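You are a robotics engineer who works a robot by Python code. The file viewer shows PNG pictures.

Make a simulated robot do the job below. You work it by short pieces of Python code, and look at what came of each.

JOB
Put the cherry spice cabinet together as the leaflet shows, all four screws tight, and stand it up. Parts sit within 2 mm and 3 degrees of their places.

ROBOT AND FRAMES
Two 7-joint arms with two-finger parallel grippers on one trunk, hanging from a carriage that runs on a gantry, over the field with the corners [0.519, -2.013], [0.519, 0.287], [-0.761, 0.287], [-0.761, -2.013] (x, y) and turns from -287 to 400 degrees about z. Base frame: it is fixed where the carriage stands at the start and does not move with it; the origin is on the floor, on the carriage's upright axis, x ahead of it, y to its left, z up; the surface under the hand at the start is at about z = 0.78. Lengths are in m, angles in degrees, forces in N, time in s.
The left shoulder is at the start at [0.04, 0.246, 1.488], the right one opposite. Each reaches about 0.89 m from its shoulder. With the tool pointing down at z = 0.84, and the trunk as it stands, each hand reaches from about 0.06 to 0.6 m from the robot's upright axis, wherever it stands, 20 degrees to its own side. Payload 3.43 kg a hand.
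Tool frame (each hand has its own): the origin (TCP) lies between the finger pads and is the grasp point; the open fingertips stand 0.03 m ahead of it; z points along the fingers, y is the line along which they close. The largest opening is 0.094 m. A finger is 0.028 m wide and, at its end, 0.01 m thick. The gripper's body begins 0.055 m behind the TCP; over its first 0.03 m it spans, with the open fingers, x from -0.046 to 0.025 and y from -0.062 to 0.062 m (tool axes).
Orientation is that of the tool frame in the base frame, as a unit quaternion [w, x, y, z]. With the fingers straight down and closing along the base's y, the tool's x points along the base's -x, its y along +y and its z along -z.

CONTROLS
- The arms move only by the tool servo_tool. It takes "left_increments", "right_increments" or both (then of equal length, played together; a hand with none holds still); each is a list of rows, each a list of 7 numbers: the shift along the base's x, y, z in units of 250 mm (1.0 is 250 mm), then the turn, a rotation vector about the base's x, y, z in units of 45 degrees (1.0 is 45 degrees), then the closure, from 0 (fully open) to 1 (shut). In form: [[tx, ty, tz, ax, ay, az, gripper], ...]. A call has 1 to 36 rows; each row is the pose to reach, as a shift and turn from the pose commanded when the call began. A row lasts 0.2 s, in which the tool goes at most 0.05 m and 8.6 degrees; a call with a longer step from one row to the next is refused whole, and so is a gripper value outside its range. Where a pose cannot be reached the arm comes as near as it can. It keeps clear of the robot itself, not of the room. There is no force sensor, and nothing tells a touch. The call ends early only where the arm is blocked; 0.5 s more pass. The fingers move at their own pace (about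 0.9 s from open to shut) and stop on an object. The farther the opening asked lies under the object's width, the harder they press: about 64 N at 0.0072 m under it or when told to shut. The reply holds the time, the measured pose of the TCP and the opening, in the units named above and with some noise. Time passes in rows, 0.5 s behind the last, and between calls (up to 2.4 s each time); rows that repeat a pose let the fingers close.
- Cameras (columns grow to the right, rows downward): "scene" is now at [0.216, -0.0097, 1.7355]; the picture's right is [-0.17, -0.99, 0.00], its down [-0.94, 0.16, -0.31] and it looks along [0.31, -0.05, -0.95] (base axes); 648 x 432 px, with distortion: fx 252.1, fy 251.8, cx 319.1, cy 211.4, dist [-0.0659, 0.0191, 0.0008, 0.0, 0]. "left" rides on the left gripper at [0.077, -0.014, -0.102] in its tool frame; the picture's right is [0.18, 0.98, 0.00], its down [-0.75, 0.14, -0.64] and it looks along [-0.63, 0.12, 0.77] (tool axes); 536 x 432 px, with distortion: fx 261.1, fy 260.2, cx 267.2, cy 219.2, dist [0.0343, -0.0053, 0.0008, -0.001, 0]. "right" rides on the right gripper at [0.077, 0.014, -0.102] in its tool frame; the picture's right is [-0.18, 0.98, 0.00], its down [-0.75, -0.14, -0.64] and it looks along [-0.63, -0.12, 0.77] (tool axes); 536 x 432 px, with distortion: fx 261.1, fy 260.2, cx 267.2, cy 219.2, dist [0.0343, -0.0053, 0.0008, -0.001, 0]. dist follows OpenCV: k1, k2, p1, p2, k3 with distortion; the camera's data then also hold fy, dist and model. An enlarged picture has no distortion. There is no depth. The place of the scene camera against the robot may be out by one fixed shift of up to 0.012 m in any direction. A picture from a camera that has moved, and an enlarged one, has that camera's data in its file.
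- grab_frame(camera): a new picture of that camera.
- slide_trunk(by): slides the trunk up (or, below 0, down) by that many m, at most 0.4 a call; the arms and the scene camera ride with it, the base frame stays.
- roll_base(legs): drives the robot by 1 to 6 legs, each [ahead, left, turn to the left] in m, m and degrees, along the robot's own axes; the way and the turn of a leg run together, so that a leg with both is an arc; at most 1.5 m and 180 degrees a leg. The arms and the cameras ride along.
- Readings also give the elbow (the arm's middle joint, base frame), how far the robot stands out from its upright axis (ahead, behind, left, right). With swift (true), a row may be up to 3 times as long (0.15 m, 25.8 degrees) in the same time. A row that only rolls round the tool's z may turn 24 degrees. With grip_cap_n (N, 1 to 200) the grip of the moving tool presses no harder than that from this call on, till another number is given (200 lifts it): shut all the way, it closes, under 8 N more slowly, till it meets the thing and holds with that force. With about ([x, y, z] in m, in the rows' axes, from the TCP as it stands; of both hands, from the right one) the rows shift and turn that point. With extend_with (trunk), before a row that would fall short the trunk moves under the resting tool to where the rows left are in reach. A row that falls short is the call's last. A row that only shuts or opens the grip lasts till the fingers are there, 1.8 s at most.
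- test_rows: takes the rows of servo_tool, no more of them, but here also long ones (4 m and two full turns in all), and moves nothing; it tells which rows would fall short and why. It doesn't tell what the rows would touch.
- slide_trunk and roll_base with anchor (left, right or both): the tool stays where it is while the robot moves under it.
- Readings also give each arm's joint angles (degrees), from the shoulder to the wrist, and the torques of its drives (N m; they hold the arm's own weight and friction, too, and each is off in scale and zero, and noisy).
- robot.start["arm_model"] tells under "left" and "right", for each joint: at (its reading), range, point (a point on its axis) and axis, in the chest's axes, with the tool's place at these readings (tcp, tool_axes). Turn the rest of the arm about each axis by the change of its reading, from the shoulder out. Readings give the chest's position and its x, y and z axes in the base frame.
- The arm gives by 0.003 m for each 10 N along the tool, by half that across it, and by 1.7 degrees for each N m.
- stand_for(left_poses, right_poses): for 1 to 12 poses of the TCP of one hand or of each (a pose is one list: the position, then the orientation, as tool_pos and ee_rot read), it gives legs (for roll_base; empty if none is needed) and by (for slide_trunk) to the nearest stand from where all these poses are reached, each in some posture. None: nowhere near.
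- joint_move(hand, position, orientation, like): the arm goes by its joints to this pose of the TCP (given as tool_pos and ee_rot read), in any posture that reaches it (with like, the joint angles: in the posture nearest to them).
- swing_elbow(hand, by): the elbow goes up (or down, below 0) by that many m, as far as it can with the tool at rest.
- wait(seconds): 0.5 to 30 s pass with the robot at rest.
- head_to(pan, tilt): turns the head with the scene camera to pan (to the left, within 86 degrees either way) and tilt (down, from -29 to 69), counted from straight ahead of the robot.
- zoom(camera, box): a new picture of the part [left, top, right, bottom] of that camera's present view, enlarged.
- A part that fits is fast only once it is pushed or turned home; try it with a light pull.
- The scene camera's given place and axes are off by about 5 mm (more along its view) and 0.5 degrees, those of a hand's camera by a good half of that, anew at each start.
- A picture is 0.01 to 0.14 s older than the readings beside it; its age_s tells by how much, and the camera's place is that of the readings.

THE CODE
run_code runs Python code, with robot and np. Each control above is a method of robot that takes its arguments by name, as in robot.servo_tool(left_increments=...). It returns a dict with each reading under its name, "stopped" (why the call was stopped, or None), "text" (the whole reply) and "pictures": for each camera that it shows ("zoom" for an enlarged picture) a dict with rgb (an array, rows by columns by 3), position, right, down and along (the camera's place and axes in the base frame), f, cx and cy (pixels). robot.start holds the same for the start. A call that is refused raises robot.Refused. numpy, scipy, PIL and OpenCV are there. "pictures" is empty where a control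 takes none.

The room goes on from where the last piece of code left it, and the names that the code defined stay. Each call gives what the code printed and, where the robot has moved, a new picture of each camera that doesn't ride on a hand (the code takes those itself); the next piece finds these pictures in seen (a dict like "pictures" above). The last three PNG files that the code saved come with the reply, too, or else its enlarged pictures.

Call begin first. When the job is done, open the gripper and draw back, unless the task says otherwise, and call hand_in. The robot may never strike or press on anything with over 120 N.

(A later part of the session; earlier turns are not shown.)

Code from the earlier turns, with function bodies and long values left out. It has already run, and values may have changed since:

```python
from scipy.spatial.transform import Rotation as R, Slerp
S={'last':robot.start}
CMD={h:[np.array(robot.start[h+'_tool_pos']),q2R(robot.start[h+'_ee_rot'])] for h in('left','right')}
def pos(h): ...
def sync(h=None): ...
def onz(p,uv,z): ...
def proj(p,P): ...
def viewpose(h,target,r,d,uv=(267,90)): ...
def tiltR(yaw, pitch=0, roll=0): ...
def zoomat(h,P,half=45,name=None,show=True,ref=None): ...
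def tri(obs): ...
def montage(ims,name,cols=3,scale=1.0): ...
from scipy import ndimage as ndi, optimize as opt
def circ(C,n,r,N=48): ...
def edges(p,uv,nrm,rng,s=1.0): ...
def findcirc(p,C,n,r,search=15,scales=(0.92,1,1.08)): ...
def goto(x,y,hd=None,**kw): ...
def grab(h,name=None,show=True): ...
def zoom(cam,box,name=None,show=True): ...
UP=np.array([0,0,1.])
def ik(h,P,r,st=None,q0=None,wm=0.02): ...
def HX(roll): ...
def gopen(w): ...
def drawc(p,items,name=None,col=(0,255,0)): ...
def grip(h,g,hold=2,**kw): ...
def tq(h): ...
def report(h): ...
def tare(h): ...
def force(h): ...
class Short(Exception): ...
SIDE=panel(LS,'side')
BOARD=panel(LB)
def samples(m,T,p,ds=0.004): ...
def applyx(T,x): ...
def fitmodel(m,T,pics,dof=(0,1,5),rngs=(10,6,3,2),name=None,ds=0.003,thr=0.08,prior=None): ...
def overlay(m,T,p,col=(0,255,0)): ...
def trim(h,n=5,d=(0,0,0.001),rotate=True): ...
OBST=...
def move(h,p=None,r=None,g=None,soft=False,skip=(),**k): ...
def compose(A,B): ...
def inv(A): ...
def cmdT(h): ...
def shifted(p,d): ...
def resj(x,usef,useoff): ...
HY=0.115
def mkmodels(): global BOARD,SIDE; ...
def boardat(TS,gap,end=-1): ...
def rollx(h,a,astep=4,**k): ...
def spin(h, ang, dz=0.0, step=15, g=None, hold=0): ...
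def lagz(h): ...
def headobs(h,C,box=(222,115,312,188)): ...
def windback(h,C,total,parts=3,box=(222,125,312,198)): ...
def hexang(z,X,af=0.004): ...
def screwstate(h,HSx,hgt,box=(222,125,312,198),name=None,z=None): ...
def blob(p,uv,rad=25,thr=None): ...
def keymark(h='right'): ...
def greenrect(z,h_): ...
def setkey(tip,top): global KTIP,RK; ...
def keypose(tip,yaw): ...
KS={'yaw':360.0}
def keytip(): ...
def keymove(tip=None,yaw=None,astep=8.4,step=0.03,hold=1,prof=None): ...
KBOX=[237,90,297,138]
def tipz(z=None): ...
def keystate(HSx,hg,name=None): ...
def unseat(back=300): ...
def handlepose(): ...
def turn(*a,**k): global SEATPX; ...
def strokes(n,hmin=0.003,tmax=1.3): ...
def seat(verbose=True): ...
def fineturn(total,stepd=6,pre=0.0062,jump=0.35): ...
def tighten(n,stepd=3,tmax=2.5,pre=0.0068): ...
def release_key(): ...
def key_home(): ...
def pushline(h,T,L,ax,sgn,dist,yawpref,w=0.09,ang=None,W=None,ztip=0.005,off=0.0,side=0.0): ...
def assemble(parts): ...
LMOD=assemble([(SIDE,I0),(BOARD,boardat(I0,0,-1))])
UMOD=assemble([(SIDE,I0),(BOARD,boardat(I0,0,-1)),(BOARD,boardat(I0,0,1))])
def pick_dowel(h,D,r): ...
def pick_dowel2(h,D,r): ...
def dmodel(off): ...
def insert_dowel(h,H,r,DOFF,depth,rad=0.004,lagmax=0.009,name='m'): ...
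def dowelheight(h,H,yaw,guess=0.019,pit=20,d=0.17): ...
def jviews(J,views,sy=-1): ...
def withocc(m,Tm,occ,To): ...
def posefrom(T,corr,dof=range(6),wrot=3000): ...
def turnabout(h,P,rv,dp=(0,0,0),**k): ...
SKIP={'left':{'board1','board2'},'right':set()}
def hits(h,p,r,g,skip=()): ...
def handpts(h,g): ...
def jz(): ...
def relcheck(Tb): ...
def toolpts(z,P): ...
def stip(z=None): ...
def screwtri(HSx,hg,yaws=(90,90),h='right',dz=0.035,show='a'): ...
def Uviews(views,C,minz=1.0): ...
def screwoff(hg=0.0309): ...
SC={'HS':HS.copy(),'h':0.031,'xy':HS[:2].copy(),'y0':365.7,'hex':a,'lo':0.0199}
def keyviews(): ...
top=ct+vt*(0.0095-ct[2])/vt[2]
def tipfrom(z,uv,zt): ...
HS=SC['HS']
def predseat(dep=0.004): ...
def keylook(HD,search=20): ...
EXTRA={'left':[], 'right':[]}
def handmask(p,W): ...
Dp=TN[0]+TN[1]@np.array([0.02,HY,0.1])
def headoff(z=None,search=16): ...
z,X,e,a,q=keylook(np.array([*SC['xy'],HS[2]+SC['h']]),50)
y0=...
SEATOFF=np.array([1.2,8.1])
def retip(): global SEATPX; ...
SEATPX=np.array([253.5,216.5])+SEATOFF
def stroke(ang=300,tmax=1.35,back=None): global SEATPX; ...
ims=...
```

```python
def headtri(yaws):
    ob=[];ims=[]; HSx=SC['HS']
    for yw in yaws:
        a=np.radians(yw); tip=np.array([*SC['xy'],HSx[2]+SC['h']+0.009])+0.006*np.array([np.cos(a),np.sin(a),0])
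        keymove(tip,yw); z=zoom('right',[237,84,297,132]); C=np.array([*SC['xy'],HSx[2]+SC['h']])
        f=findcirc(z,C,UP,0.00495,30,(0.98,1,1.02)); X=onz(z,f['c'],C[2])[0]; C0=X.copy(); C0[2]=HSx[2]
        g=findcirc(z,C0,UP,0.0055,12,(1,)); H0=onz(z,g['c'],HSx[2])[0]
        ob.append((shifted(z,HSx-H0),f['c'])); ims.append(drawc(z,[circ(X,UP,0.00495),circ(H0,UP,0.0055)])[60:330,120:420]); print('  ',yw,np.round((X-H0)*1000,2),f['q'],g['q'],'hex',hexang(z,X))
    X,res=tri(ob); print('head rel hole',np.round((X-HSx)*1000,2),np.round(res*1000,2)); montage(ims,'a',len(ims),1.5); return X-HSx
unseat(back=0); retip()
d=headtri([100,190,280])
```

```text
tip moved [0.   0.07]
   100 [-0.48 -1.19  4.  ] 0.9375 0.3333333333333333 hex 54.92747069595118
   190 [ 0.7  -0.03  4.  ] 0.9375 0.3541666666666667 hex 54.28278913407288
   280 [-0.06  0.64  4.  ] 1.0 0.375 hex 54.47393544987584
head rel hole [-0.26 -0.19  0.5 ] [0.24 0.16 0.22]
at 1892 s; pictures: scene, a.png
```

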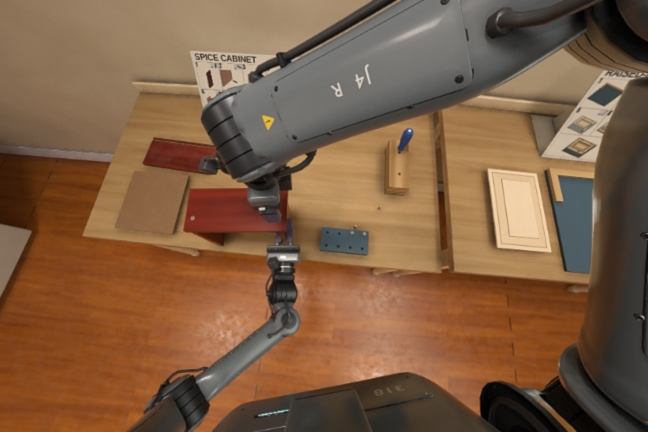

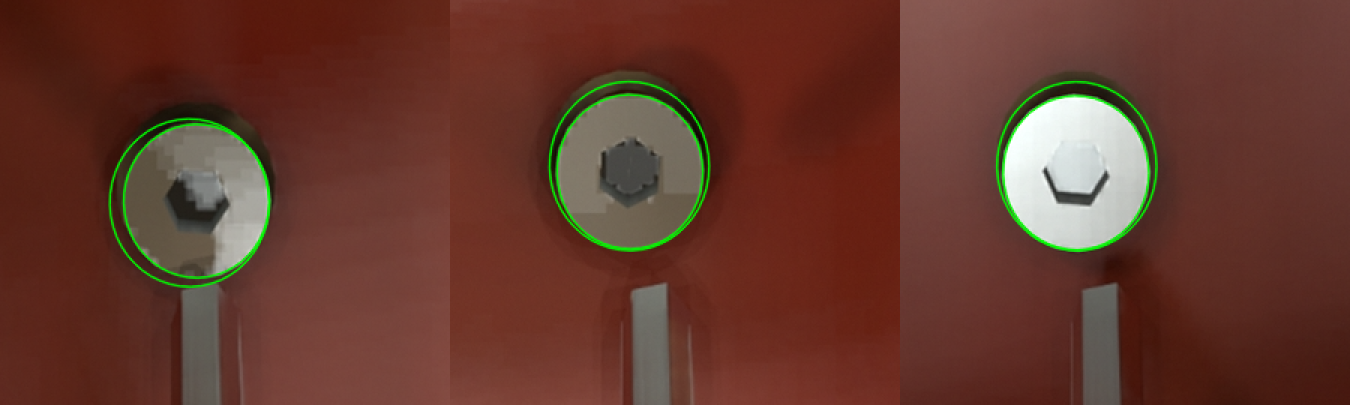

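```python
SC['h']=0.0034
keymove([*SC['xy'],HS[2]+SC['h']+0.008],322)
def headoff(z=None,search=16):
    if z is None: z=zoom('right',KBOX)
    return z['rgb'][20:300,150:410],None,None
ims=stroke(186,tmax=1.5)
unseat(back=240); retip(); print(KS['yaw'])
seat(); LOG=[]; SC['run']=1.17
hit=fineturn(120,stepd=10)
z=zoom('right',KBOX); montage(ims+[z['rgb'][20:300,150:410]],'a',3,1.5); print(hit,KS['yaw'],SC['h'])
```

```text
seat try 0 hover e [ 0.05 -0.24] px [0.4 1.2] depth 3.1
  px [0.7 1.3] h 1.85 tip -1.5 t7 1.08 j7 64.4 openL 0.0197
   tip moved [-0.14  0.05]
376.0
  seat try 0 hover e [-0.07 -0.31] px [ 0.1 -0.8] depth 2.7
[[1.77, 1.68, 1.6, 1.52, 1.43, 1.35, 1.27, 1.18, 1.1, 1.02, 0.93, 0.85], [1.11, 1.16, 1.15, 1.18, 1.18, 1.19, 1.06, 1.18, 1.07, 1.18, 1.19, 1.14], [2.15, 2.17, 2.3, 1.99, 2.21, 2.17, 1.8, 2.0, 2.31, 2.03, 2.38, 2.24], [-1.45, -1.69, -1.69, -1.44, -1.53, -1.69, -1.69, -1.53, -1.52, -1.53, -1.69, -1.53]]
False 256.0 0.0008500000000000001
at 1928 s; pictures: scene, a.png
```

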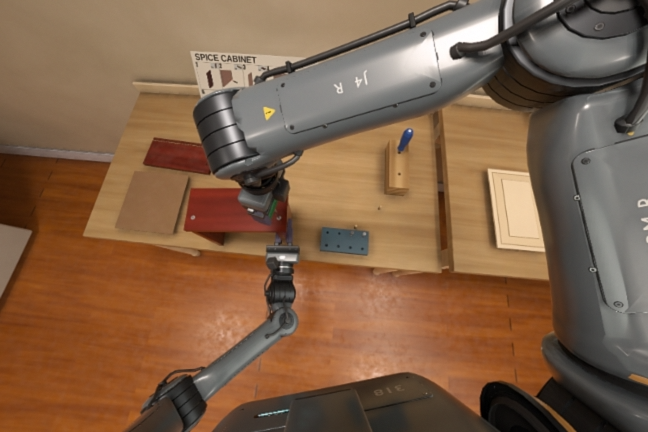

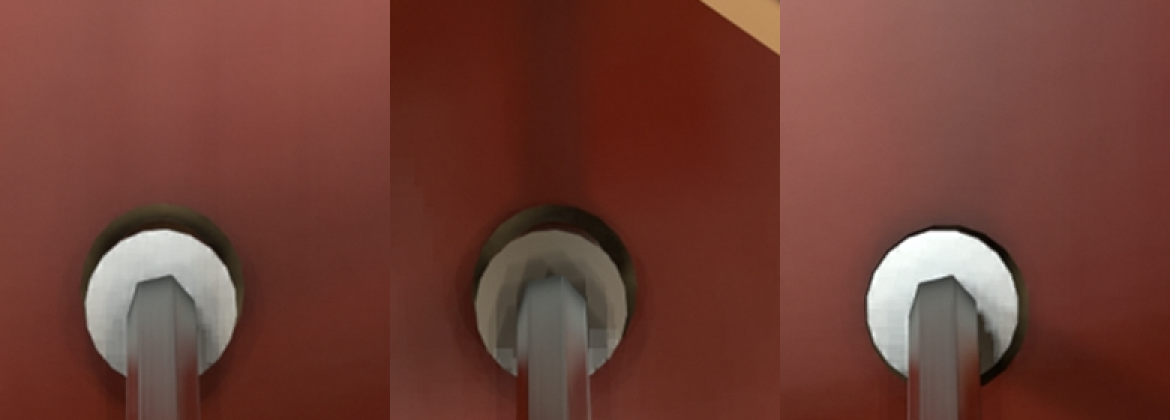

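```python
ims=[]
SA=np.array([*SC['xy'],0.9])
turnabout('left',SA,[0,0,1.5],hold=1,quiet=True); print(tq('right')[6],lagz('left'))
ims.append(zoom('right',[252,102,280,125])['rgb'])
hit=fineturn(66,stepd=6); print(hit,KS['yaw'],SC['h'])
ims.append(zoom('right',[252,102,280,125])['rgb'])
montage(ims,'a',2)
```

```text
1.04 -2.378655555788661
[[0.8, 0.75, 0.7, 0.65, 0.6, 0.55, 0.5, 0.45, 0.4, 0.35, 0.3], [1.2, 1.2, 1.22, 1.18, 1.07, 1.19, 1.08, 1.12, 1.21, 1.01, 1.1], [2.35, 2.18, 2.26, 2.26, 2.06, 2.1, 1.76, 2.14, 1.91, 2.2, 2.18], [-2.3, -2.29, -2.37, -2.21, -2.21, -2.21, -2.05, -2.21, -2.05, -2.14, -2.05]]
False 190.0 0.0002999999999999998
at 1937 s; pictures: scene, a.png
```

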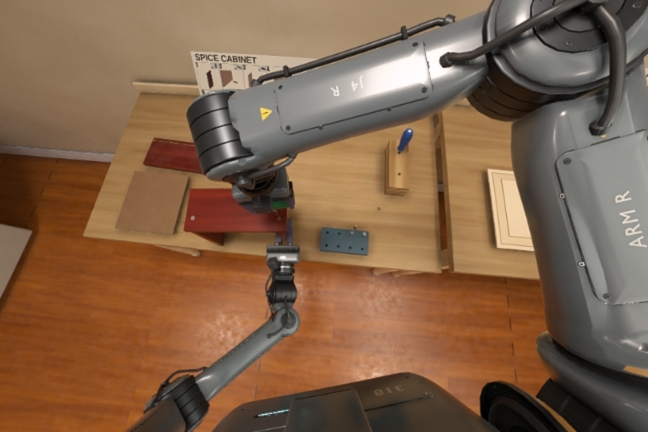

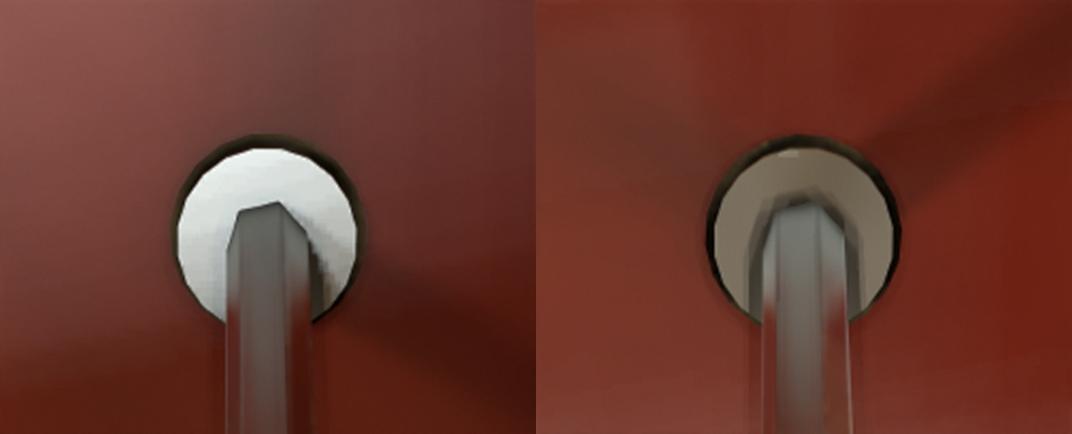

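```python
hit=fineturn(90,stepd=5,jump=0.3); print(hit,KS['yaw'],SC['h'])
ims=[zoom('right',[252,102,280,125])['rgb']]
SC['ro']=S['last']['right_opening']
if hit:
    tighten(14,tmax=2.4); ims.append(zoom('right',[252,102,280,125])['rgb'])
montage(ims,'a',2)
```

```text
[[0.26, 0.22, 0.17, 0.13, 0.09, 0.05, 0.01, -0.03, -0.08, -0.12, -0.16, -0.2, -0.24, -0.28, -0.33, -0.37, -0.41, -0.45], [1.01, 1.18, 1.18, 1.23, 1.12, 0.87, 1.22, 1.24, 1.23, 1.21, 1.24, 1.21, 1.01, 1.24, 1.21, 1.2, 1.15, 1.08], [1.89, 1.96, 2.25, 1.86, 2.03, 1.81, 2.05, 1.99, 2.01, 1.94, 2.19, 2.11, 2.18, 2.11, 2.33, 2.27, 2.0, 2.18], [-2.05, -2.14, -2.14, -2.05, -2.06, -2.05, -2.22, -2.05, -2.05, -2.13, -2.14, -1.97, -2.05, -2.13, -2.06, -1.89, -1.73, -2.06]]
False 100.0 -0.0004500000000000002
at 1951 s; pictures: scene, a.png
```

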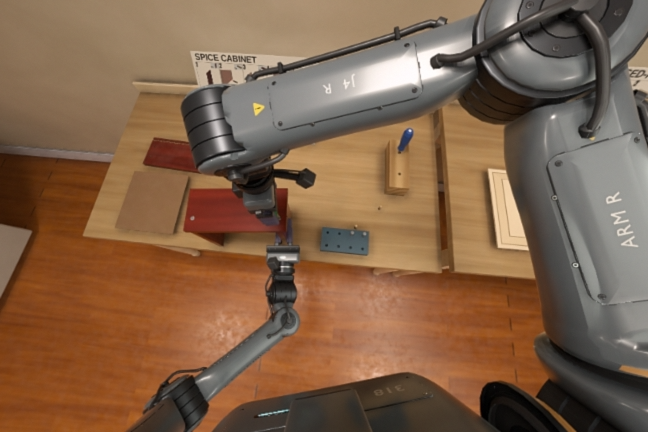

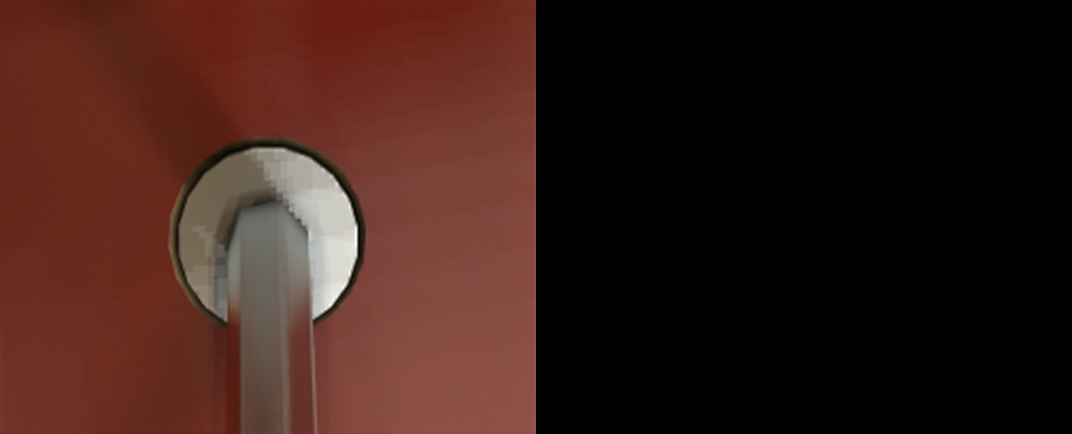

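```python
SC['h']+=0.0005
hit=fineturn(28,stepd=4,jump=0.25); print(hit,KS['yaw'],SC['h'])
ims=[zoom('right',[252,102,280,125])['rgb']]
if hit:
    tighten(int((KS['yaw']-42)/3),tmax=2.4); ims.append(zoom('right',[252,102,280,125])['rgb'])
montage(ims,'a',2)
```

```text
torque up at h -0.12
[[0.02, -0.02, -0.05, -0.08, -0.12], [1.17, 1.22, 1.26, 1.39, 1.53], [2.36, 2.14, 2.17, 2.19, 2.79], [-1.73, -1.89, -2.05, -2.06, -2.38]]
True 80.0 -0.00011666666666666687
  yaw 77.0 t7 1.74 lagR 3.35 lagL -2.78 openR 0.0747 openL 0.0197
  yaw 74.0 t7 1.86 lagR 3.41 lagL -2.86 openR 0.0747 openL 0.0197
  yaw 71.0 t7 2.00 lagR 3.73 lagL -3.11 openR 0.0747 openL 0.0202
  yaw 68.0 t7 2.18 lagR 4.02 lagL -3.43 openR 0.0747 openL 0.0202
  yaw 65.0 t7 2.30 lagR 4.39 lagL -3.59 openR 0.0747 openL 0.0202
  yaw 62.0 t7 2.15 lagR 4.34 lagL -3.75 openR 0.0747 openL 0.0202
  yaw 59.0 t7 2.61 lagR 4.60 lagL -4.24 openR 0.0747 openL 0.0203
at 1965 s; pictures: scene, a.png
```

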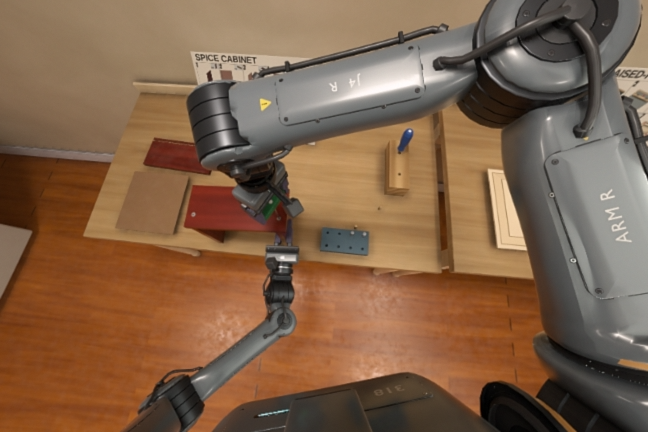

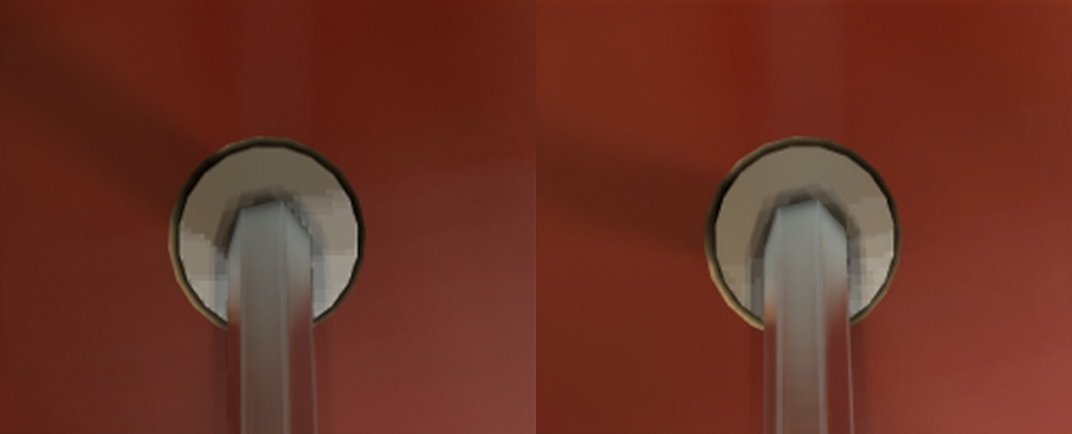

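```python
release_key()
OBST.pop('screw',None)
z=key_home(); EXTRA['right']=[]
```

```text
relax t7 1.74 lag 2.68 -3.75
  relax t7 1.03 lag 1.33 -2.54
  relax t7 0.54 lag 0.67 -1.81
  relax t7 0.29 lag 0.1 -1.4
hole [ 0.4682 -0.5529  0.8483] e [  1.0646  -0.4797 -19.4407] 0.8541666666666666
0.842 -0.3 [ 1.  -0.2  1. ]
0.83 0.5 [ 0.3 -0.9  2.3]
0.81 0.7 [1.1 0.4 2. ]
0.795 1.3 [1.6 1.2 1.2]
0.7872 1.0 [1.1 0.9 2.3]
right opening 0.0937 None
right at [ 0.4707 -0.5526  0.969 ] err mm [0.8 0.7 2. ] ang 0.1 open 0.0937
right at [ 0.4594 -0.5524  1.0191] err mm [-0.5  0.9  2.1] ang 0.2 open 0.0937
at 1987 s; pictures: scene, a.png, b.png
```

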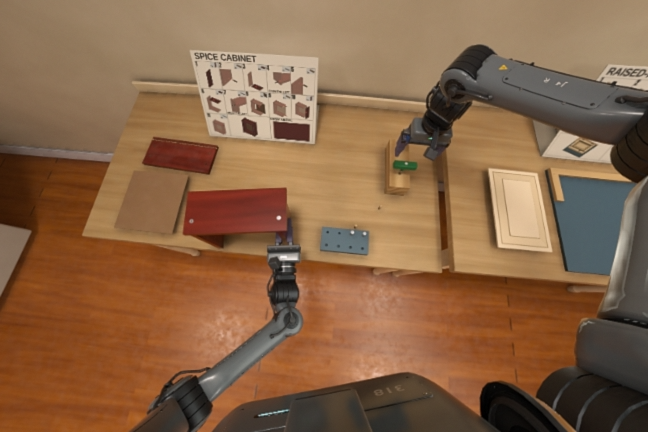

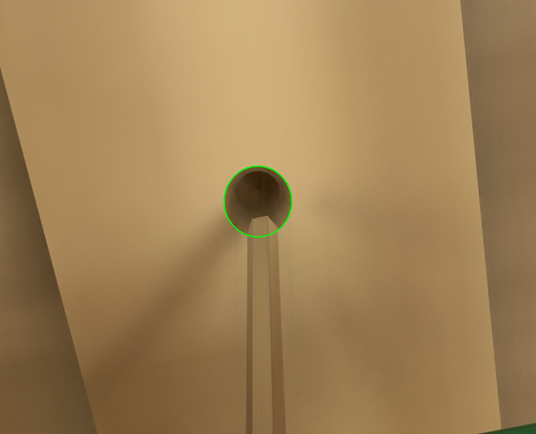

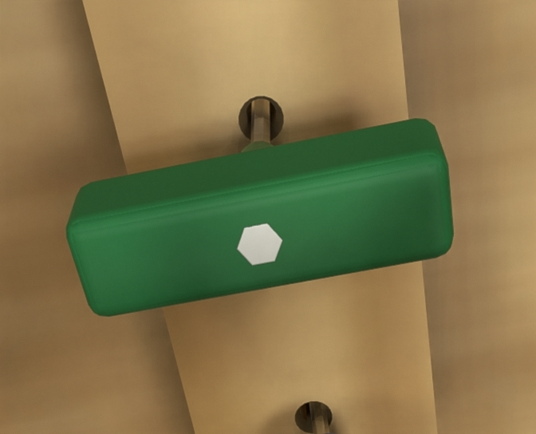

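```python
grip('left',gopen(0.04),hold=4); trim('left')
move('right',[0.40,-0.45,1.10],tiltR(40),quiet=True); move('right',[0.33,-0.33,1.10],tiltR(110,20),quiet=True)
PP_=Uviews([(110,40,0.33),(160,35,0.34)],[0.245,-0.16,0.915])
T0_=(np.array([0.238,-0.074,0.9947]),(R.from_euler('z',6.5,degrees=True)*R.from_euler('x',180,degrees=True)).as_matrix())
TN=fitmodel(UMOD,T0_,PP_,dof=(0,1,5),rngs=(12,8,5,3))
Tb=compose(TN,boardat((np.zeros(3),np.eye(3)),0,end=1))
mref=withocc(LMOD,TN,BOARD,Tb); m=withocc(BOARD,Tb,SIDE,TN)
Ts=fitmodel(mref,TN,PP_,dof=range(6),rngs=(6,4,2)); Tt=fitmodel(m,Tb,PP_,dof=range(6),rngs=(6,4,2))
ims=[]
for p in PP_:
    q=dict(p); q['rgb']=overlay(mref,Ts,p,(0,255,255)); ims.append(overlay(m,Tt,q))
montage(ims,'a',2)
rel=compose(inv(Ts),Tt); print(rel, 'yaw',np.degrees(rel[1][1,0]))
hp=handpts('left',1.0); print('hand extents',hp.min(0),hp.max(0))
print([l for l in S['last']['text'].split('\n') if 'stands out' in l or 'ahead' in l])
print({k:v for k,v in S['last'].items() if k not in('text','pictures')})
```

```text
left opening 0.0399 None
left trim mm [-0.89  0.61 -1.76] deg [ 0.06 -0.39 -0.06]
[ 0.2939 -0.3156  1.0489]
[ 0.3916 -0.2218  1.0682]
  fit pos [ 0.2329 -0.0735  0.9947] eul [180.     0.     8.03] n 1079 inl 0.68
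  fit pos [ 0.233  -0.0734  0.9951] eul [179.97   0.12   8.3 ] n 798 inl 0.80
  fit pos [ 0.2494 -0.1873  0.8832] eul [-89.95   0.1    7.19] n 312 inl 0.79
(array([-0.0001,  0.115 ,  0.1119]), array([[ 0.9998,  0.0004,  0.0194],
       [ 0.0194, -0.0014, -0.9998],
       [-0.0004,  1.    , -0.0014]])) yaw 1.1112578757833096
hand extents [-0.05  -0.062 -0.24 ] [0.105 0.062 0.03 ]
['stands out: [0.718, 0.094, 0.376, 0.31]']
{'stopped': None, 'clock': 1998.7, 'left_tool_pos': [0.2263, -0.1905, 0.8845], 'left_ee_rot': [-0.049, 0.703, 0.049, 0.708], 'left_opening': 0.0399, 'left_joint angles': [-3.3, 12.8, -62.7, 75.7, 58.3, 13.0, -155.5], 'left_joint torques': [5.65, -2.75, 2.41, 6.87, 0.84, 0.67, 0.46], 'left_elbow': [-0.2004, -0.0633, 1.0564], 'right_tool_pos': [0.3925, -0.2239, 1.0691], 'right_ee_rot': [-0.052, 0.938, -0.167, -0.298], 'right_opening': 0.0937, 'right_joint angles': [95.5, -5.3, -142.9, 43.8, -37.3, 74.7, 18.4], 'right_joint torques': [23.36, 1.5, 5.4, -5.86, 0.15, 0.72, 0.12], 'right_elbow': [0.2555, -0.4453, 1.4004], "right joints allow a turn about the tool's z of": [180.0, -200.0], 'trunk travel left (down, up)': [-0.545, 0.236], 'robot x, y, heading': [-0.1606, -0.3543, 15.3], 'stands out': [0.718, 0.094, 0.376, 0.31], 'chest position': [-0.1579, -0.3562, 1.392], 'chest axes': [[0.965, 0.2621, 0.0], [-0.2621, 0.965, -0.0003], [0.0, 0.0003, 1.0]], 'head pan, tilt': [-9.8, 71.7], 'ok': True}
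at 1999 s; pictures: scene, a.png
```

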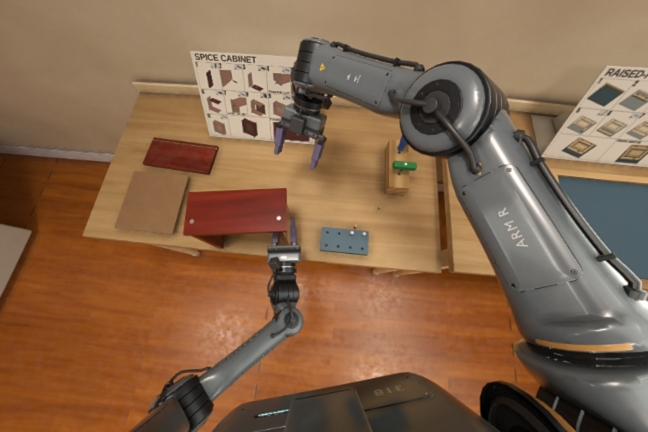

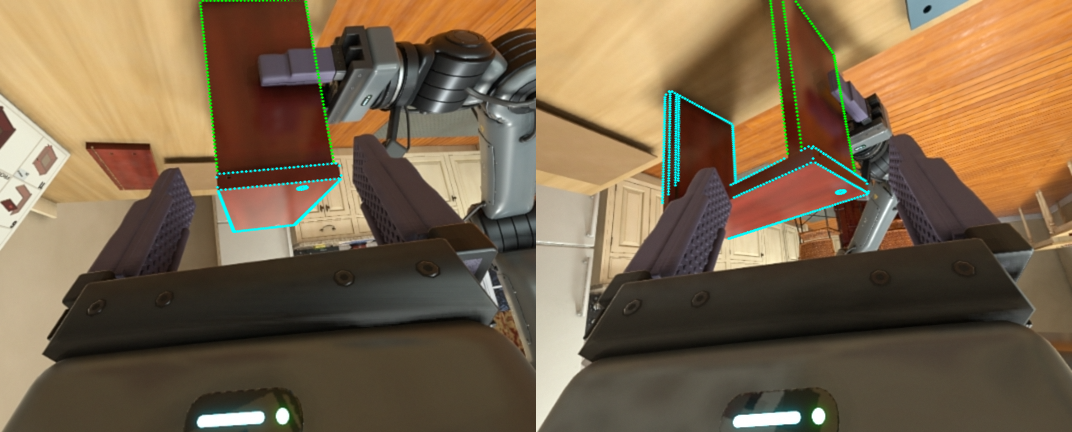

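```python
TN=Ts; ims=[]
for Y,yaw in((HY,160),(-HY,130)):
    Hh=TN[0]+TN[1]@np.array([-0.025,Y,-0.008])
    rr=tiltR(yaw,-18); P=viewpose('right',Hh,rr,0.20,(267,125)); P[2]=max(P[2],1.06)
    move('right',[CMD['right'][0][0],CMD['right'][0][1],max(P[2],1.1)],quiet=True)
    move('right',P,rr,hold=1,quiet=True); z=zoomat('right',Hh,16); ims.append(z['rgb']); print(z['position']-Hh)
montage(ims,'a',2)
```

```text
[-0.0016 -0.009   0.2015]
!!! STOPPED None ['right hand out of reach, approached as far as the arm can: row 2 (row 2: joint 2, 5 at its end (1 is at the shoulder); short by 0.016 m and 2.0 degrees)']
right at [ 0.1881 -0.1236  1.097 ] err mm [  18.5 -189.8   14.2] ang 23.6 open 0.0937
Traceback (most recent call last):
  File "code206", line 6, in <module>
    move('right',P,rr,hold=1,quiet=True); z=zoomat('right',Hh,16); ims.append(z['rgb']); print(z['position']-Hh)
    ~~~~^^^^^^^^^^^^^^^^^^^^^^^^^^^^^^^^
  File "code56", line 24, in move
    if not res['ok'] and not soft: raise Short(h)
                                   ^^^^^^^^^^^^^^
Short: right
at 2003 s; pictures: scene, 2286_zoom.png
```

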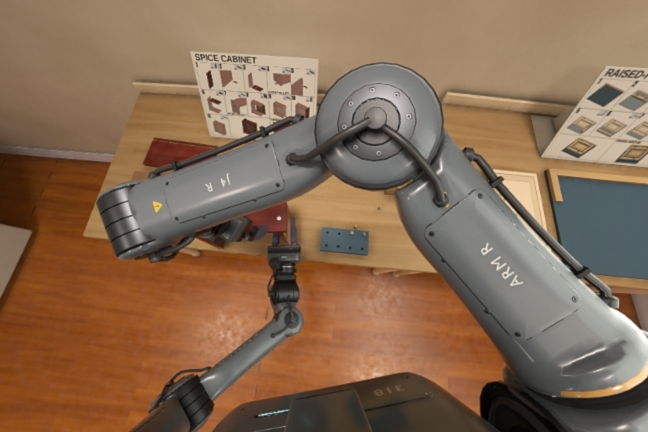

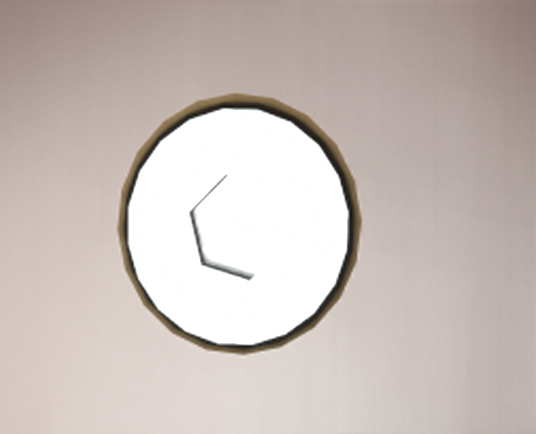

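```python
sync('right')
move('right',[0.28,-0.30,1.14],tiltR(120),quiet=True); move('right',[0.22,-0.58,1.12],tiltR(70),quiet=True)
q=S['last']['left_joint angles']
for P,a,yw in [([0.2265,-0.19,0.8855],0,8),([0.26,-0.17,1.0],0,4),([0.30,-0.14,1.10],0,0),([0.30,-0.14,1.10],-60,0),([0.30,-0.14,1.10],-120,0),([0.30,-0.14,1.10],-180,0),([0.395,-0.155,0.95],-180,0),([0.395,-0.155,0.897],-180,0)]:
    q,e,mg=ik('left',np.array(P),R.from_euler('z',yw,degrees=True)*HX(a),q0=q); print(P,a,np.round(q),round(e,3),round(mg))
for st in ([-0.16,-0.354,15.3,1.39],[0.0,-0.45,15,1.39],[-0.05,-0.45,15,1.39]):
    print(st)
    for P,r_,h,q0 in [([0.395,-0.155,1.19],tiltR(200),'right',[120,0,-120,100,-54,25,10]),([0.395,-0.385,1.19],tiltR(200),'right',[120,0,-120,100,-54,25,10]),([0.395,-0.155,0.897],HX(0),'left',[-3,13,-60,75,58,13,-150]),([0.39,-0.27,1.02],HX(90),'left',[-3,13,-60,75,58,13,-60]),([0.247,-0.443,0.855],tiltR(90),'right',[120,0,-120,100,-54,25,100])]:
        q,e,mg=ik(h,np.array(P),r_,st=np.array(st),q0=q0); print('  ',h,P,np.round(q),round(e,3),round(mg))
```

```text
[0.2265, -0.19, 0.8855] 0 [  -1.   13.  -66.   74.   61.   10. -153.] 0.0 23
[0.26, -0.17, 1.0] 0 [   7.   27.  -72.  100.   59.   -7. -161.] 0.0 25
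[0.3, -0.14, 1.1] 0 [  23.   37.  -76.  114.   56.  -22. -158.] 0.0 28
[0.3, -0.14, 1.1] -60 [   8.   32.  -58.  115.   43.  -18. -104.] 0.0 29
[0.3, -0.14, 1.1] -120 [  3.  29. -51. 116.  37. -16. -47.] 0.0 28
[0.3, -0.14, 1.1] -180 [ -0.  26. -46. 116.  34. -15.  11.] 0.0 28
[0.395, -0.155, 0.95] -180 [ 15.  12. -55.  71.  36.   4.  27.] 0.0 35
[0.395, -0.155, 0.897] -180 [ 17.   7. -57.  55.  39.  13.  33.] 0.0 30
[-0.16, -0.354, 15.3, 1.39]
   right [0.395, -0.155, 1.19] [ 114.  -15. -131.   53.  -63.   46.  -24.] 0.001 8
   right [0.395, -0.385, 1.19] [ 121.   25. -126.   95.  -66.   26.  -28.] 0.0 18
   left [0.395, -0.155, 0.897] [  23.   10.  -71.   54.   48.    5. -137.] 0.0 33
   left [0.39, -0.27, 1.02] [ 11.   2. -55.  82.  38.  -4. 100.] 0.0 25
   right [0.247, -0.443, 0.855] [  65.   38. -108.  100.  -59.  -24.   73.] 0.001 25
[0.0, -0.45, 15, 1.39]
   right [0.395, -0.155, 1.19] [ 106.  -23. -101.   55.  -83.   22.  -17.] 0.441 0
   right [0.395, -0.385, 1.19] [ 124.   14. -116.  115.  -61.   23.    4.] 0.0 23
   left [0.395, -0.155, 0.897] [   5.   35.  -68.   83.   53.    9. -139.] 0.0 31
   left [0.39, -0.27, 1.02] [-20.  17. -37. 112.  25.   3.  92.] 0.0 32
   right [0.247, -0.443, 0.855] [  66.   14. -121.  108.  -62.  -33.  107.] 0.001 22
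[-0.05, -0.45, 15, 1.39]
   right [0.395, -0.155, 1.19] [ 109.  -23. -110.   50.  -77.   30.  -20.] 1.117 0
   right [0.395, -0.385, 1.19] [ 123.   14. -119.  106.  -62.   25.   -5.] 0.0 22
   left [0.395, -0.155, 0.897] [  13.   32.  -71.   76.   52.    6. -135.] 0.0 32
   left [0.39, -0.27, 1.02] [-13.  13. -37. 107.  23.   0.  93.] 0.0 36
   right [0.247, -0.443, 0.855] [  66.   18. -116.  104.  -62.  -30.   98.] 0.0 22
at 2007 s; pictures: scene
```

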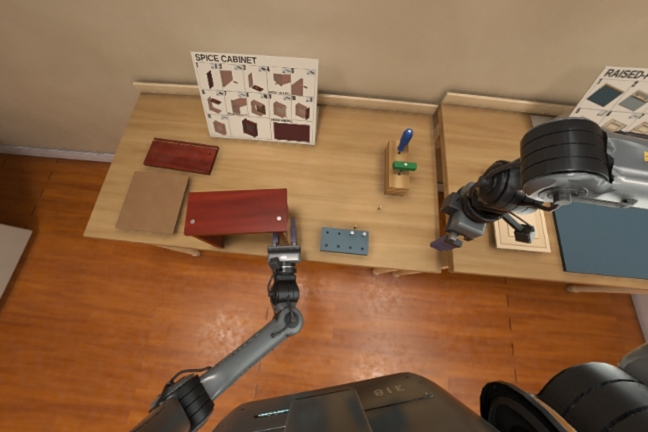

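```python
yU=8.1; TN=(np.array([*TN[0][:2],0.9947]),(R.from_euler('z',yU,degrees=True)*R.from_euler('x',180,degrees=True)).as_matrix())
G=TN[0]+TN[1]@np.array([-0.0235,HY,0.13]); print(G,CMD['left'][0])
G[1]=-0.1908
RL=R.from_euler('z',yU,degrees=True)*HX(0)
move('left',G,RL,step=0.01,hold=1,quiet=True); tare('left'); grip('left',1,hold=5); report('left')
INH=compose(inv(cmdT('left')),TN); OBST.pop('U',None); SKIP['left']=set()
move('left',G+[0,0,0.025],step=0.005,hold=1,quiet=True); report('left'); print(np.round(force('left'),1))
move('left',[0.26,-0.17,1.0],R.from_euler('z',4,degrees=True)*HX(0),step=0.02,quiet=True)
move('left',[0.30,-0.14,1.11],HX(0),step=0.02,hold=1,quiet=True); report('left')
for a in (-45,-90,-135,-180):
    move('left',None,HX(a),astep=3.5,hold=1,quiet=True); report('left')
    if S['last']['left_opening']>0.0215: break
```

```text
[ 0.226  -0.1906  0.8647] [ 0.2259 -0.1905  0.8837]
left opening 0.0196 None
left cmd [ 0.226  -0.1908  0.8647] read-cmd [1.7 0.8 0.2] rot [ 0.01 -0.08 -0.15] tq [ 6.12 -2.67  0.91  6.52  0.43  0.87  0.55] open 0.0196
left cmd [ 0.226  -0.1908  0.8897] read-cmd [ 1.5 -0.8  1. ] rot [-0.34  0.22 -0.15] tq [ 9.67 -4.71  3.23  9.37  1.97  2.38 -0.64] open 0.0197
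[ 0.3  0.4 -9.  -0.7  0.4  0. ]
left cmd [ 0.3  -0.14  1.11] read-cmd [0.1 1.3 1.2] rot [0.08 0.4  0.24] tq [13.48  0.61  7.97 10.6   0.76  2.44 -0.52] open 0.0197
left cmd [ 0.3  -0.14  1.11] read-cmd [ 1.5 -0.8 -0.8] rot [-0.05 -0.07  0.03] tq [13.36  0.17  7.14 11.43  0.5   2.29 -0.73] open 0.0197
left cmd [ 0.3  -0.14  1.11] read-cmd [ 0.8 -2.   0.4] rot [ 0.23  0.11 -0.34] tq [12.44  0.19  6.52 12.15  0.63  2.39 -0.19] open 0.0197
left cmd [ 0.3  -0.14  1.11] read-cmd [-0.1 -0.1 -0.8] rot [ 0.08 -0.24 -0.27] tq [11.21 -1.36  6.04 13.29  0.51  2.43  0.61] open 0.0196
left cmd [ 0.3  -0.14  1.11] read-cmd [-0.7  0.5  0. ] rot [ 0.16  0.   -0.16] tq [10.43 -2.9   3.39 13.25  0.33  2.37  1.33] open 0.0197
at 2028 s; pictures: scene
```

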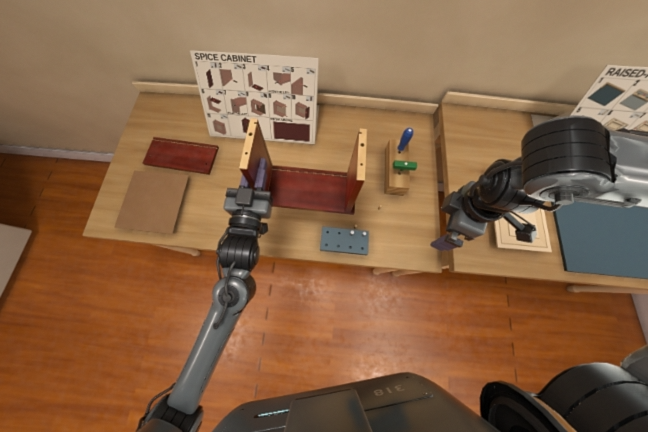

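```python
move('left',[0.3965,-0.155,1.0],step=0.02,quiet=True)
move('left',[0.3965,-0.155,0.935],step=0.012,hold=1,quiet=True)
move('left',[0.3965,-0.155,0.928],hold=1,quiet=True)
tare('left')
for i in range(10):
    move('left',CMD['left'][0]-[0,0,0.0015],hold=1,quiet=True); f=force('left'); print(CMD['left'][0][2],np.round(f,1),pos('left')[2])
    if f[2]>7.5: break
report('left')
```

```text
0.9265000000000001 [-3.9  0.7  0.9  0.1  0.2  0. ] 0.9267
0.9250000000000002 [-2.7  0.5  0.7  0.   0.2 -0. ] 0.9246
0.9235000000000002 [-0.3 -0.6  0.3  0.1  0.   0.1] 0.9242
0.9220000000000003 [-1.   1.5  1.1  0.   0.3 -0.4] 0.9222
0.9205000000000003 [-4.9  1.7  3.2 -0.1  0.6 -0. ] 0.9215
0.9190000000000004 [-3.7  2.2  3.5 -0.2  0.5 -0.2] 0.9211
0.9175000000000004 [-1.5  1.9  3.6 -0.4  0.6 -0.1] 0.9195
0.9160000000000005 [-2.   2.   7.8 -0.3  0.6 -0.4] 0.9195
left cmd [ 0.3965 -0.155   0.916 ] read-cmd [ 0.5 -1.5  3.5] rot [-0.73  0.08 -0.08] tq [12.84 -5.79  1.64  9.43  0.22  1.47  0.84] open 0.0197
at 2038 s; pictures: scene
```

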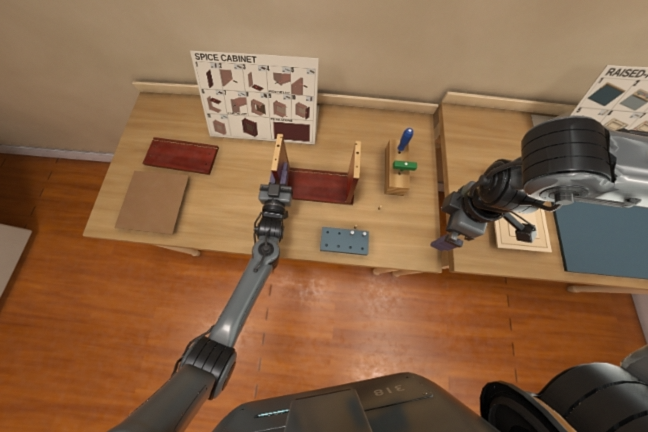

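```python
grip('left',gopen(0.055),hold=4)
move('left',[0.30,-0.155,0.925],step=0.02,quiet=True); move('left',[0.15,-0.10,0.95],quiet=True)
OBST['U']=((0.355,-0.41,0.78),(0.485,-0.13,1.006))
TB=(np.array([0.42,-0.27,0.7875]),np.eye(3))
PP_=[]
for yaw,pit,C in [(100,-10,[0.42,-0.29,0.96]),(170,-5,[0.42,-0.27,0.96]),(20,-5,[0.42,-0.27,0.96])]:
    rr=tiltR(yaw,pit); P=viewpose('right',np.array(C),rr,0.31,(267,105)); move('right',P,rr,hold=1,quiet=True); PP_.append(grab('right'))
TB=fitmodel(UMOD,TB,PP_,dof=(0,1,5),rngs=(10,6,4,2),name='a')
```

```text
left opening 0.0551 None
  fit pos [ 0.4212 -0.2707  0.7875] eul [0.   0.   0.05] n 2492 inl 0.77
at 2052 s; pictures: scene, a.png
```

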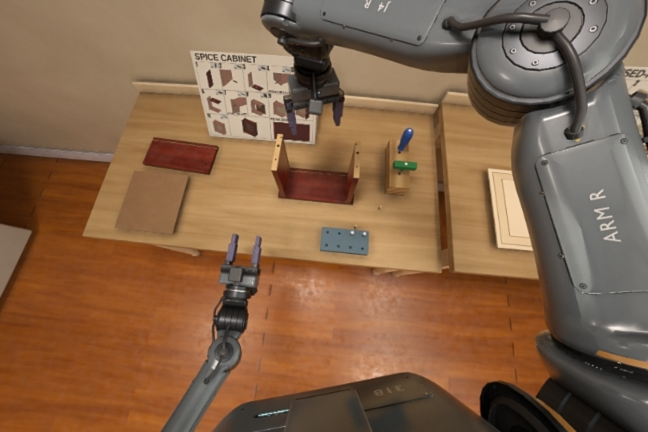

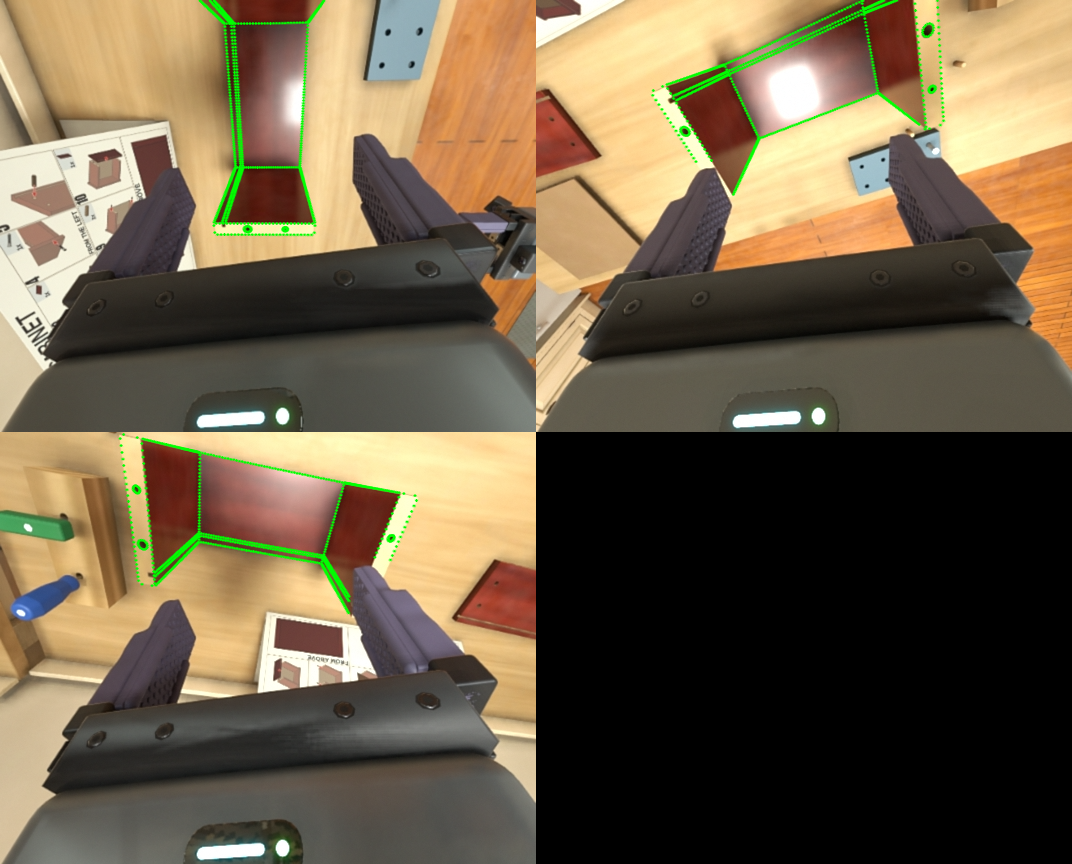

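```python
move('right',[0.30,-0.50,1.14],tiltR(40),quiet=True)
rr=HX(0); move('left',[0.22,-0.03,0.95],R.from_euler('y',-10,degrees=True)*HX(180)*R.from_euler('z',0,degrees=True) if False else HX(180),quiet=True)
pl=grab('left')
move('left',[0.20,-0.03,0.95],HX(90),quiet=True); move('left',[0.30,-0.03,0.95],R.from_euler('y',-18,degrees=True)*HX(0),hold=1,quiet=True)
pl=grab('left','a')
```

```text
at 2061 s; pictures: scene, a.png
```

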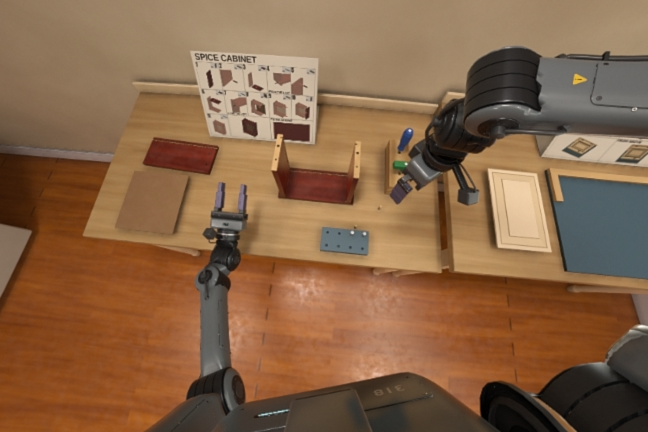

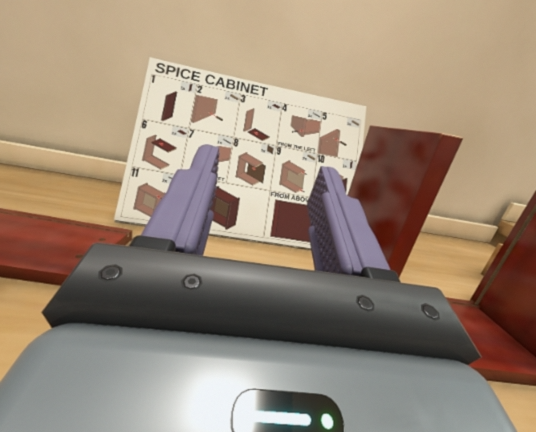

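```python
move('left',[0.40,-0.02,0.93],R.from_euler('y',8,degrees=True)*HX(0),g=0,hold=1,quiet=True)
pl=grab('left','a')
z=zoom('left',[180,10,330,131],'z1'); z=zoom('left',[100,40,280,185],'z2')
```

```text
at 2063 s; pictures: scene, a.png, z1.png, z2.png
```

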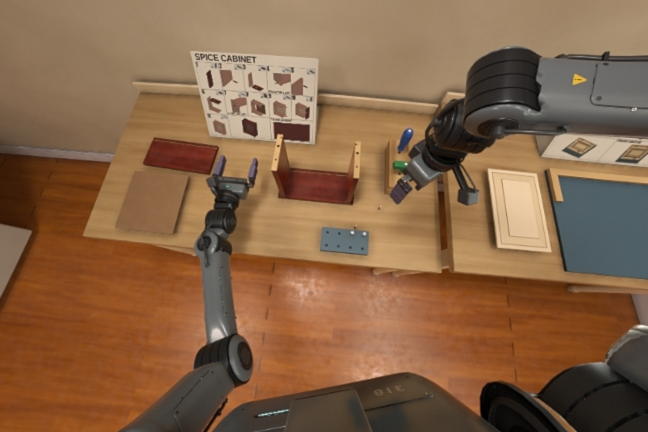

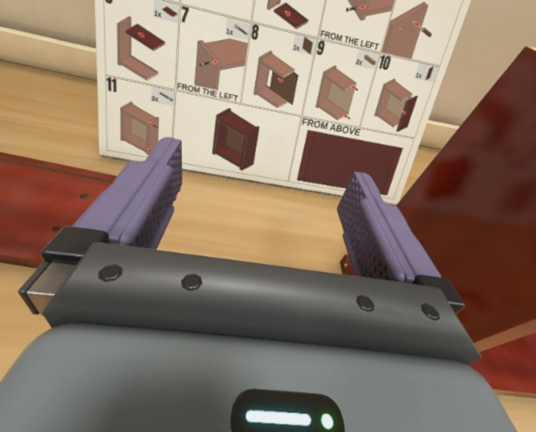

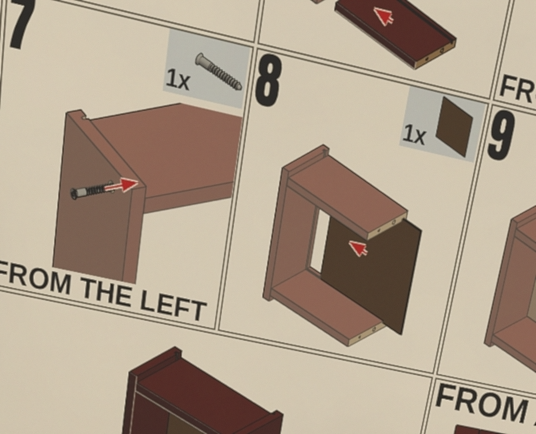

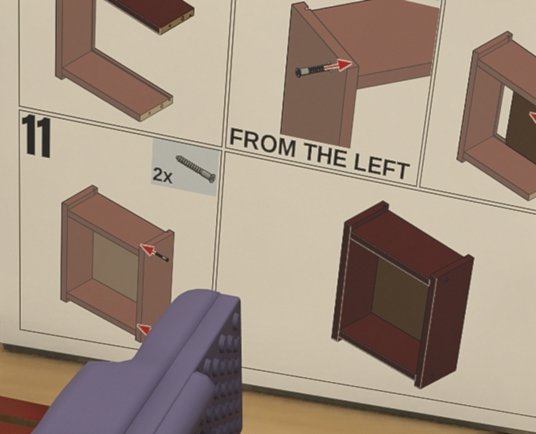

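```python
def boxmodel(hd,c=(0,0,0)):
    hd=np.array(hd,float); c=np.array(c,float); E=[]; I=np.eye(3)
    for k in range(3):
        i,j=[x for x in range(3) if x!=k]
        for si in(-1,1):
            for sj in(-1,1):
                o=c+I[i]*si*hd[i]+I[j]*sj*hd[j]; E.append((o-I[k]*hd[k],o+I[k]*hd[k],I[i]*si,I[j]*sj))
    return dict(edges=E,circ=[],boxes=[(c,hd)])
print(SIDE['edges'][0],SIDE['boxes'])
move('left',[0.25,-0.02,0.95],HX(0),quiet=True); move('left',[0.10,-0.10,0.95],HX(0),quiet=True)
move('right',[0.25,-0.45,1.16],tiltR(70),quiet=True)
goto(-0.16,0.13,15)
move('left',[0.10,0.33,0.86],R.from_euler('y',5,degrees=True)*HX(0),hold=1,quiet=True); trim('left')
pl=grab('left','a')
rr=tiltR(100,-8); P=viewpose('right',np.array([0.30,0.315,0.796]),rr,0.40,(267,95)); print(P)
```

```text
(array([-0.057, -0.135, -0.008]), array([ 0.057, -0.135, -0.008]), array([ 0., -1.,  0.]), array([ 0.,  0., -1.])) [(array([0., 0., 0.]), array([0.06 , 0.135, 0.008]))]
base [-0.1551  0.1301 15.6   ] chest z 1.3933 L [0.1021 0.3842 0.9486] R [0.2522 0.035  1.1621]
left trim mm [1.86 0.14 0.84] deg [-0.06 -0.09 -0.34]
[0.2928 0.3338 1.0827]
at 2074 s; pictures: scene, a.png
```

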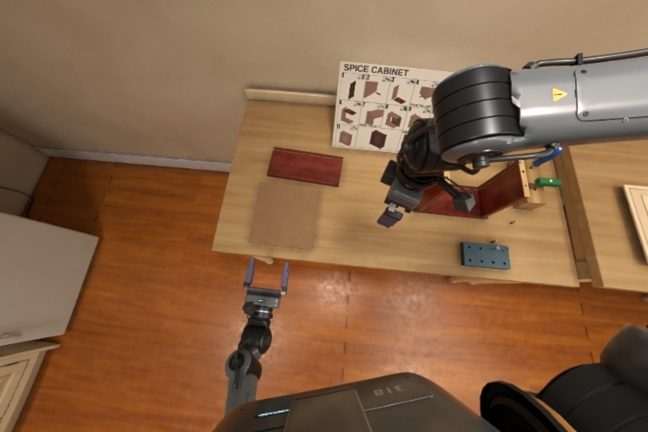

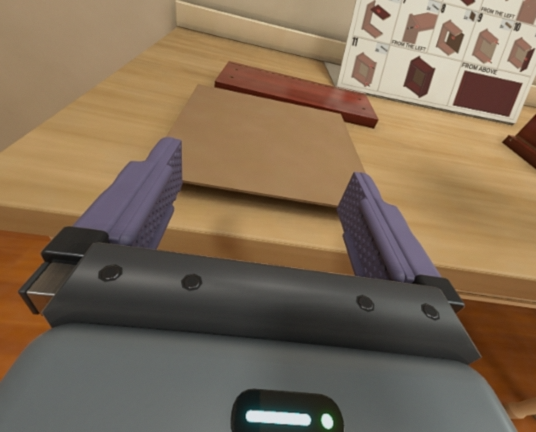

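```python
PP_=[]
for yaw,pit in[(100,-8),(150,5)]:
    rr=tiltR(yaw,pit); P=viewpose('right',np.array([0.30,0.315,0.796]),rr,0.40,(267,90)); move('right',P,rr,hold=1,quiet=True); PP_.append(grab('right'))
move('left',[0.10,0.315,0.82],R.from_euler('y',-3,degrees=True)*HX(0),hold=1,quiet=True)
move('left',[0.10,0.315,0.80],R.from_euler('y',-3,degrees=True)*HX(90),hold=1,quiet=True)
pl2=grab('left')
def fitsize(T,hd,pics,dof=(0,1,2,5),rngs=(8,5,3,2),free=(0,1)):
    hd=np.array(hd,float)
    for rg in rngs:
        m=boxmodel(hd); D=[]
        for p in pics:
            pts,tg=samples(m,T,p,0.003); W=pts@T[1].T+T[0]; ok=((W-p['position'])@p['along']>0.02)&~handmask(p,W); pts,tg,W=pts[ok],tg[ok],W[ok]
            if not len(pts): D.append(None); continue
            uv=proj(p,W); t2=proj(p,W+tg@T[1].T*0.0005)-uv; t2/=np.linalg.norm(t2,axis=1,keepdims=True)+1e-12; nr=np.c_[t2[:,1],-t2[:,0]]
            Hh,Ww=p['rgb'].shape[:2]; ok=(uv[:,0]>rg+2)&(uv[:,0]<Ww-rg-3)&(uv[:,1]>rg+2)&(uv[:,1]<Hh-rg-3)
            if not ok.sum(): D.append(None); continue
            d,w=edges(p,uv[ok],nr[ok],rg); g=w>0.06; D.append((pts[ok][g]/hd,(uv[ok]+d[:,None]*nr[ok])[g],nr[ok][g]) if g.sum() else None)
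        nd=len(dof)
        def un(y):
            x=np.zeros(6); x[list(dof)]=y[:nd]; h2=hd.copy(); h2[list(free)]+=y[nd:]; return applyx(T,x),h2
        def f(y):
            T2,h2=un(y); return np.concatenate([((proj(p,(d[0]*h2)@T2[1].T+T2[0])-d[1])*d[2]).sum(1) for p,d in zip(pics,D) if d is not None])
        s=opt.least_squares(f,np.zeros(nd+len(free)),loss='cauchy',f_scale=max(0.5,rg/5),x_scale=[0.001 if k<3 else 0.01 for k in dof]+[0.001]*len(free)); T,hd=un(s.x)
    print('  pos',T[0],'eul',np.round(R.from_matrix(T[1]).as_euler('xyz',degrees=True),2),'size',hd*2000,'inl %.2f'%np.mean(np.abs(s.fun)<0.8)); return T,hd
TP_,hdP=fitsize((np.array([0.299,0.3155,0.7935]),np.eye(3)),[0.1125,0.1085,0.0015],PP_+[pl],rngs=(10,6,4,2))
PANEL=boxmodel(hdP)
montage([overlay(PANEL,TP_,p) for p in PP_+[pl,pl2]],'a',2)
```

```text
pos [0.2996 0.3131 0.8   ] eul [0.   0.   0.14] size [222.1368 224.4816   3.    ] inl 0.83
at 2082 s; pictures: scene, a.png
```

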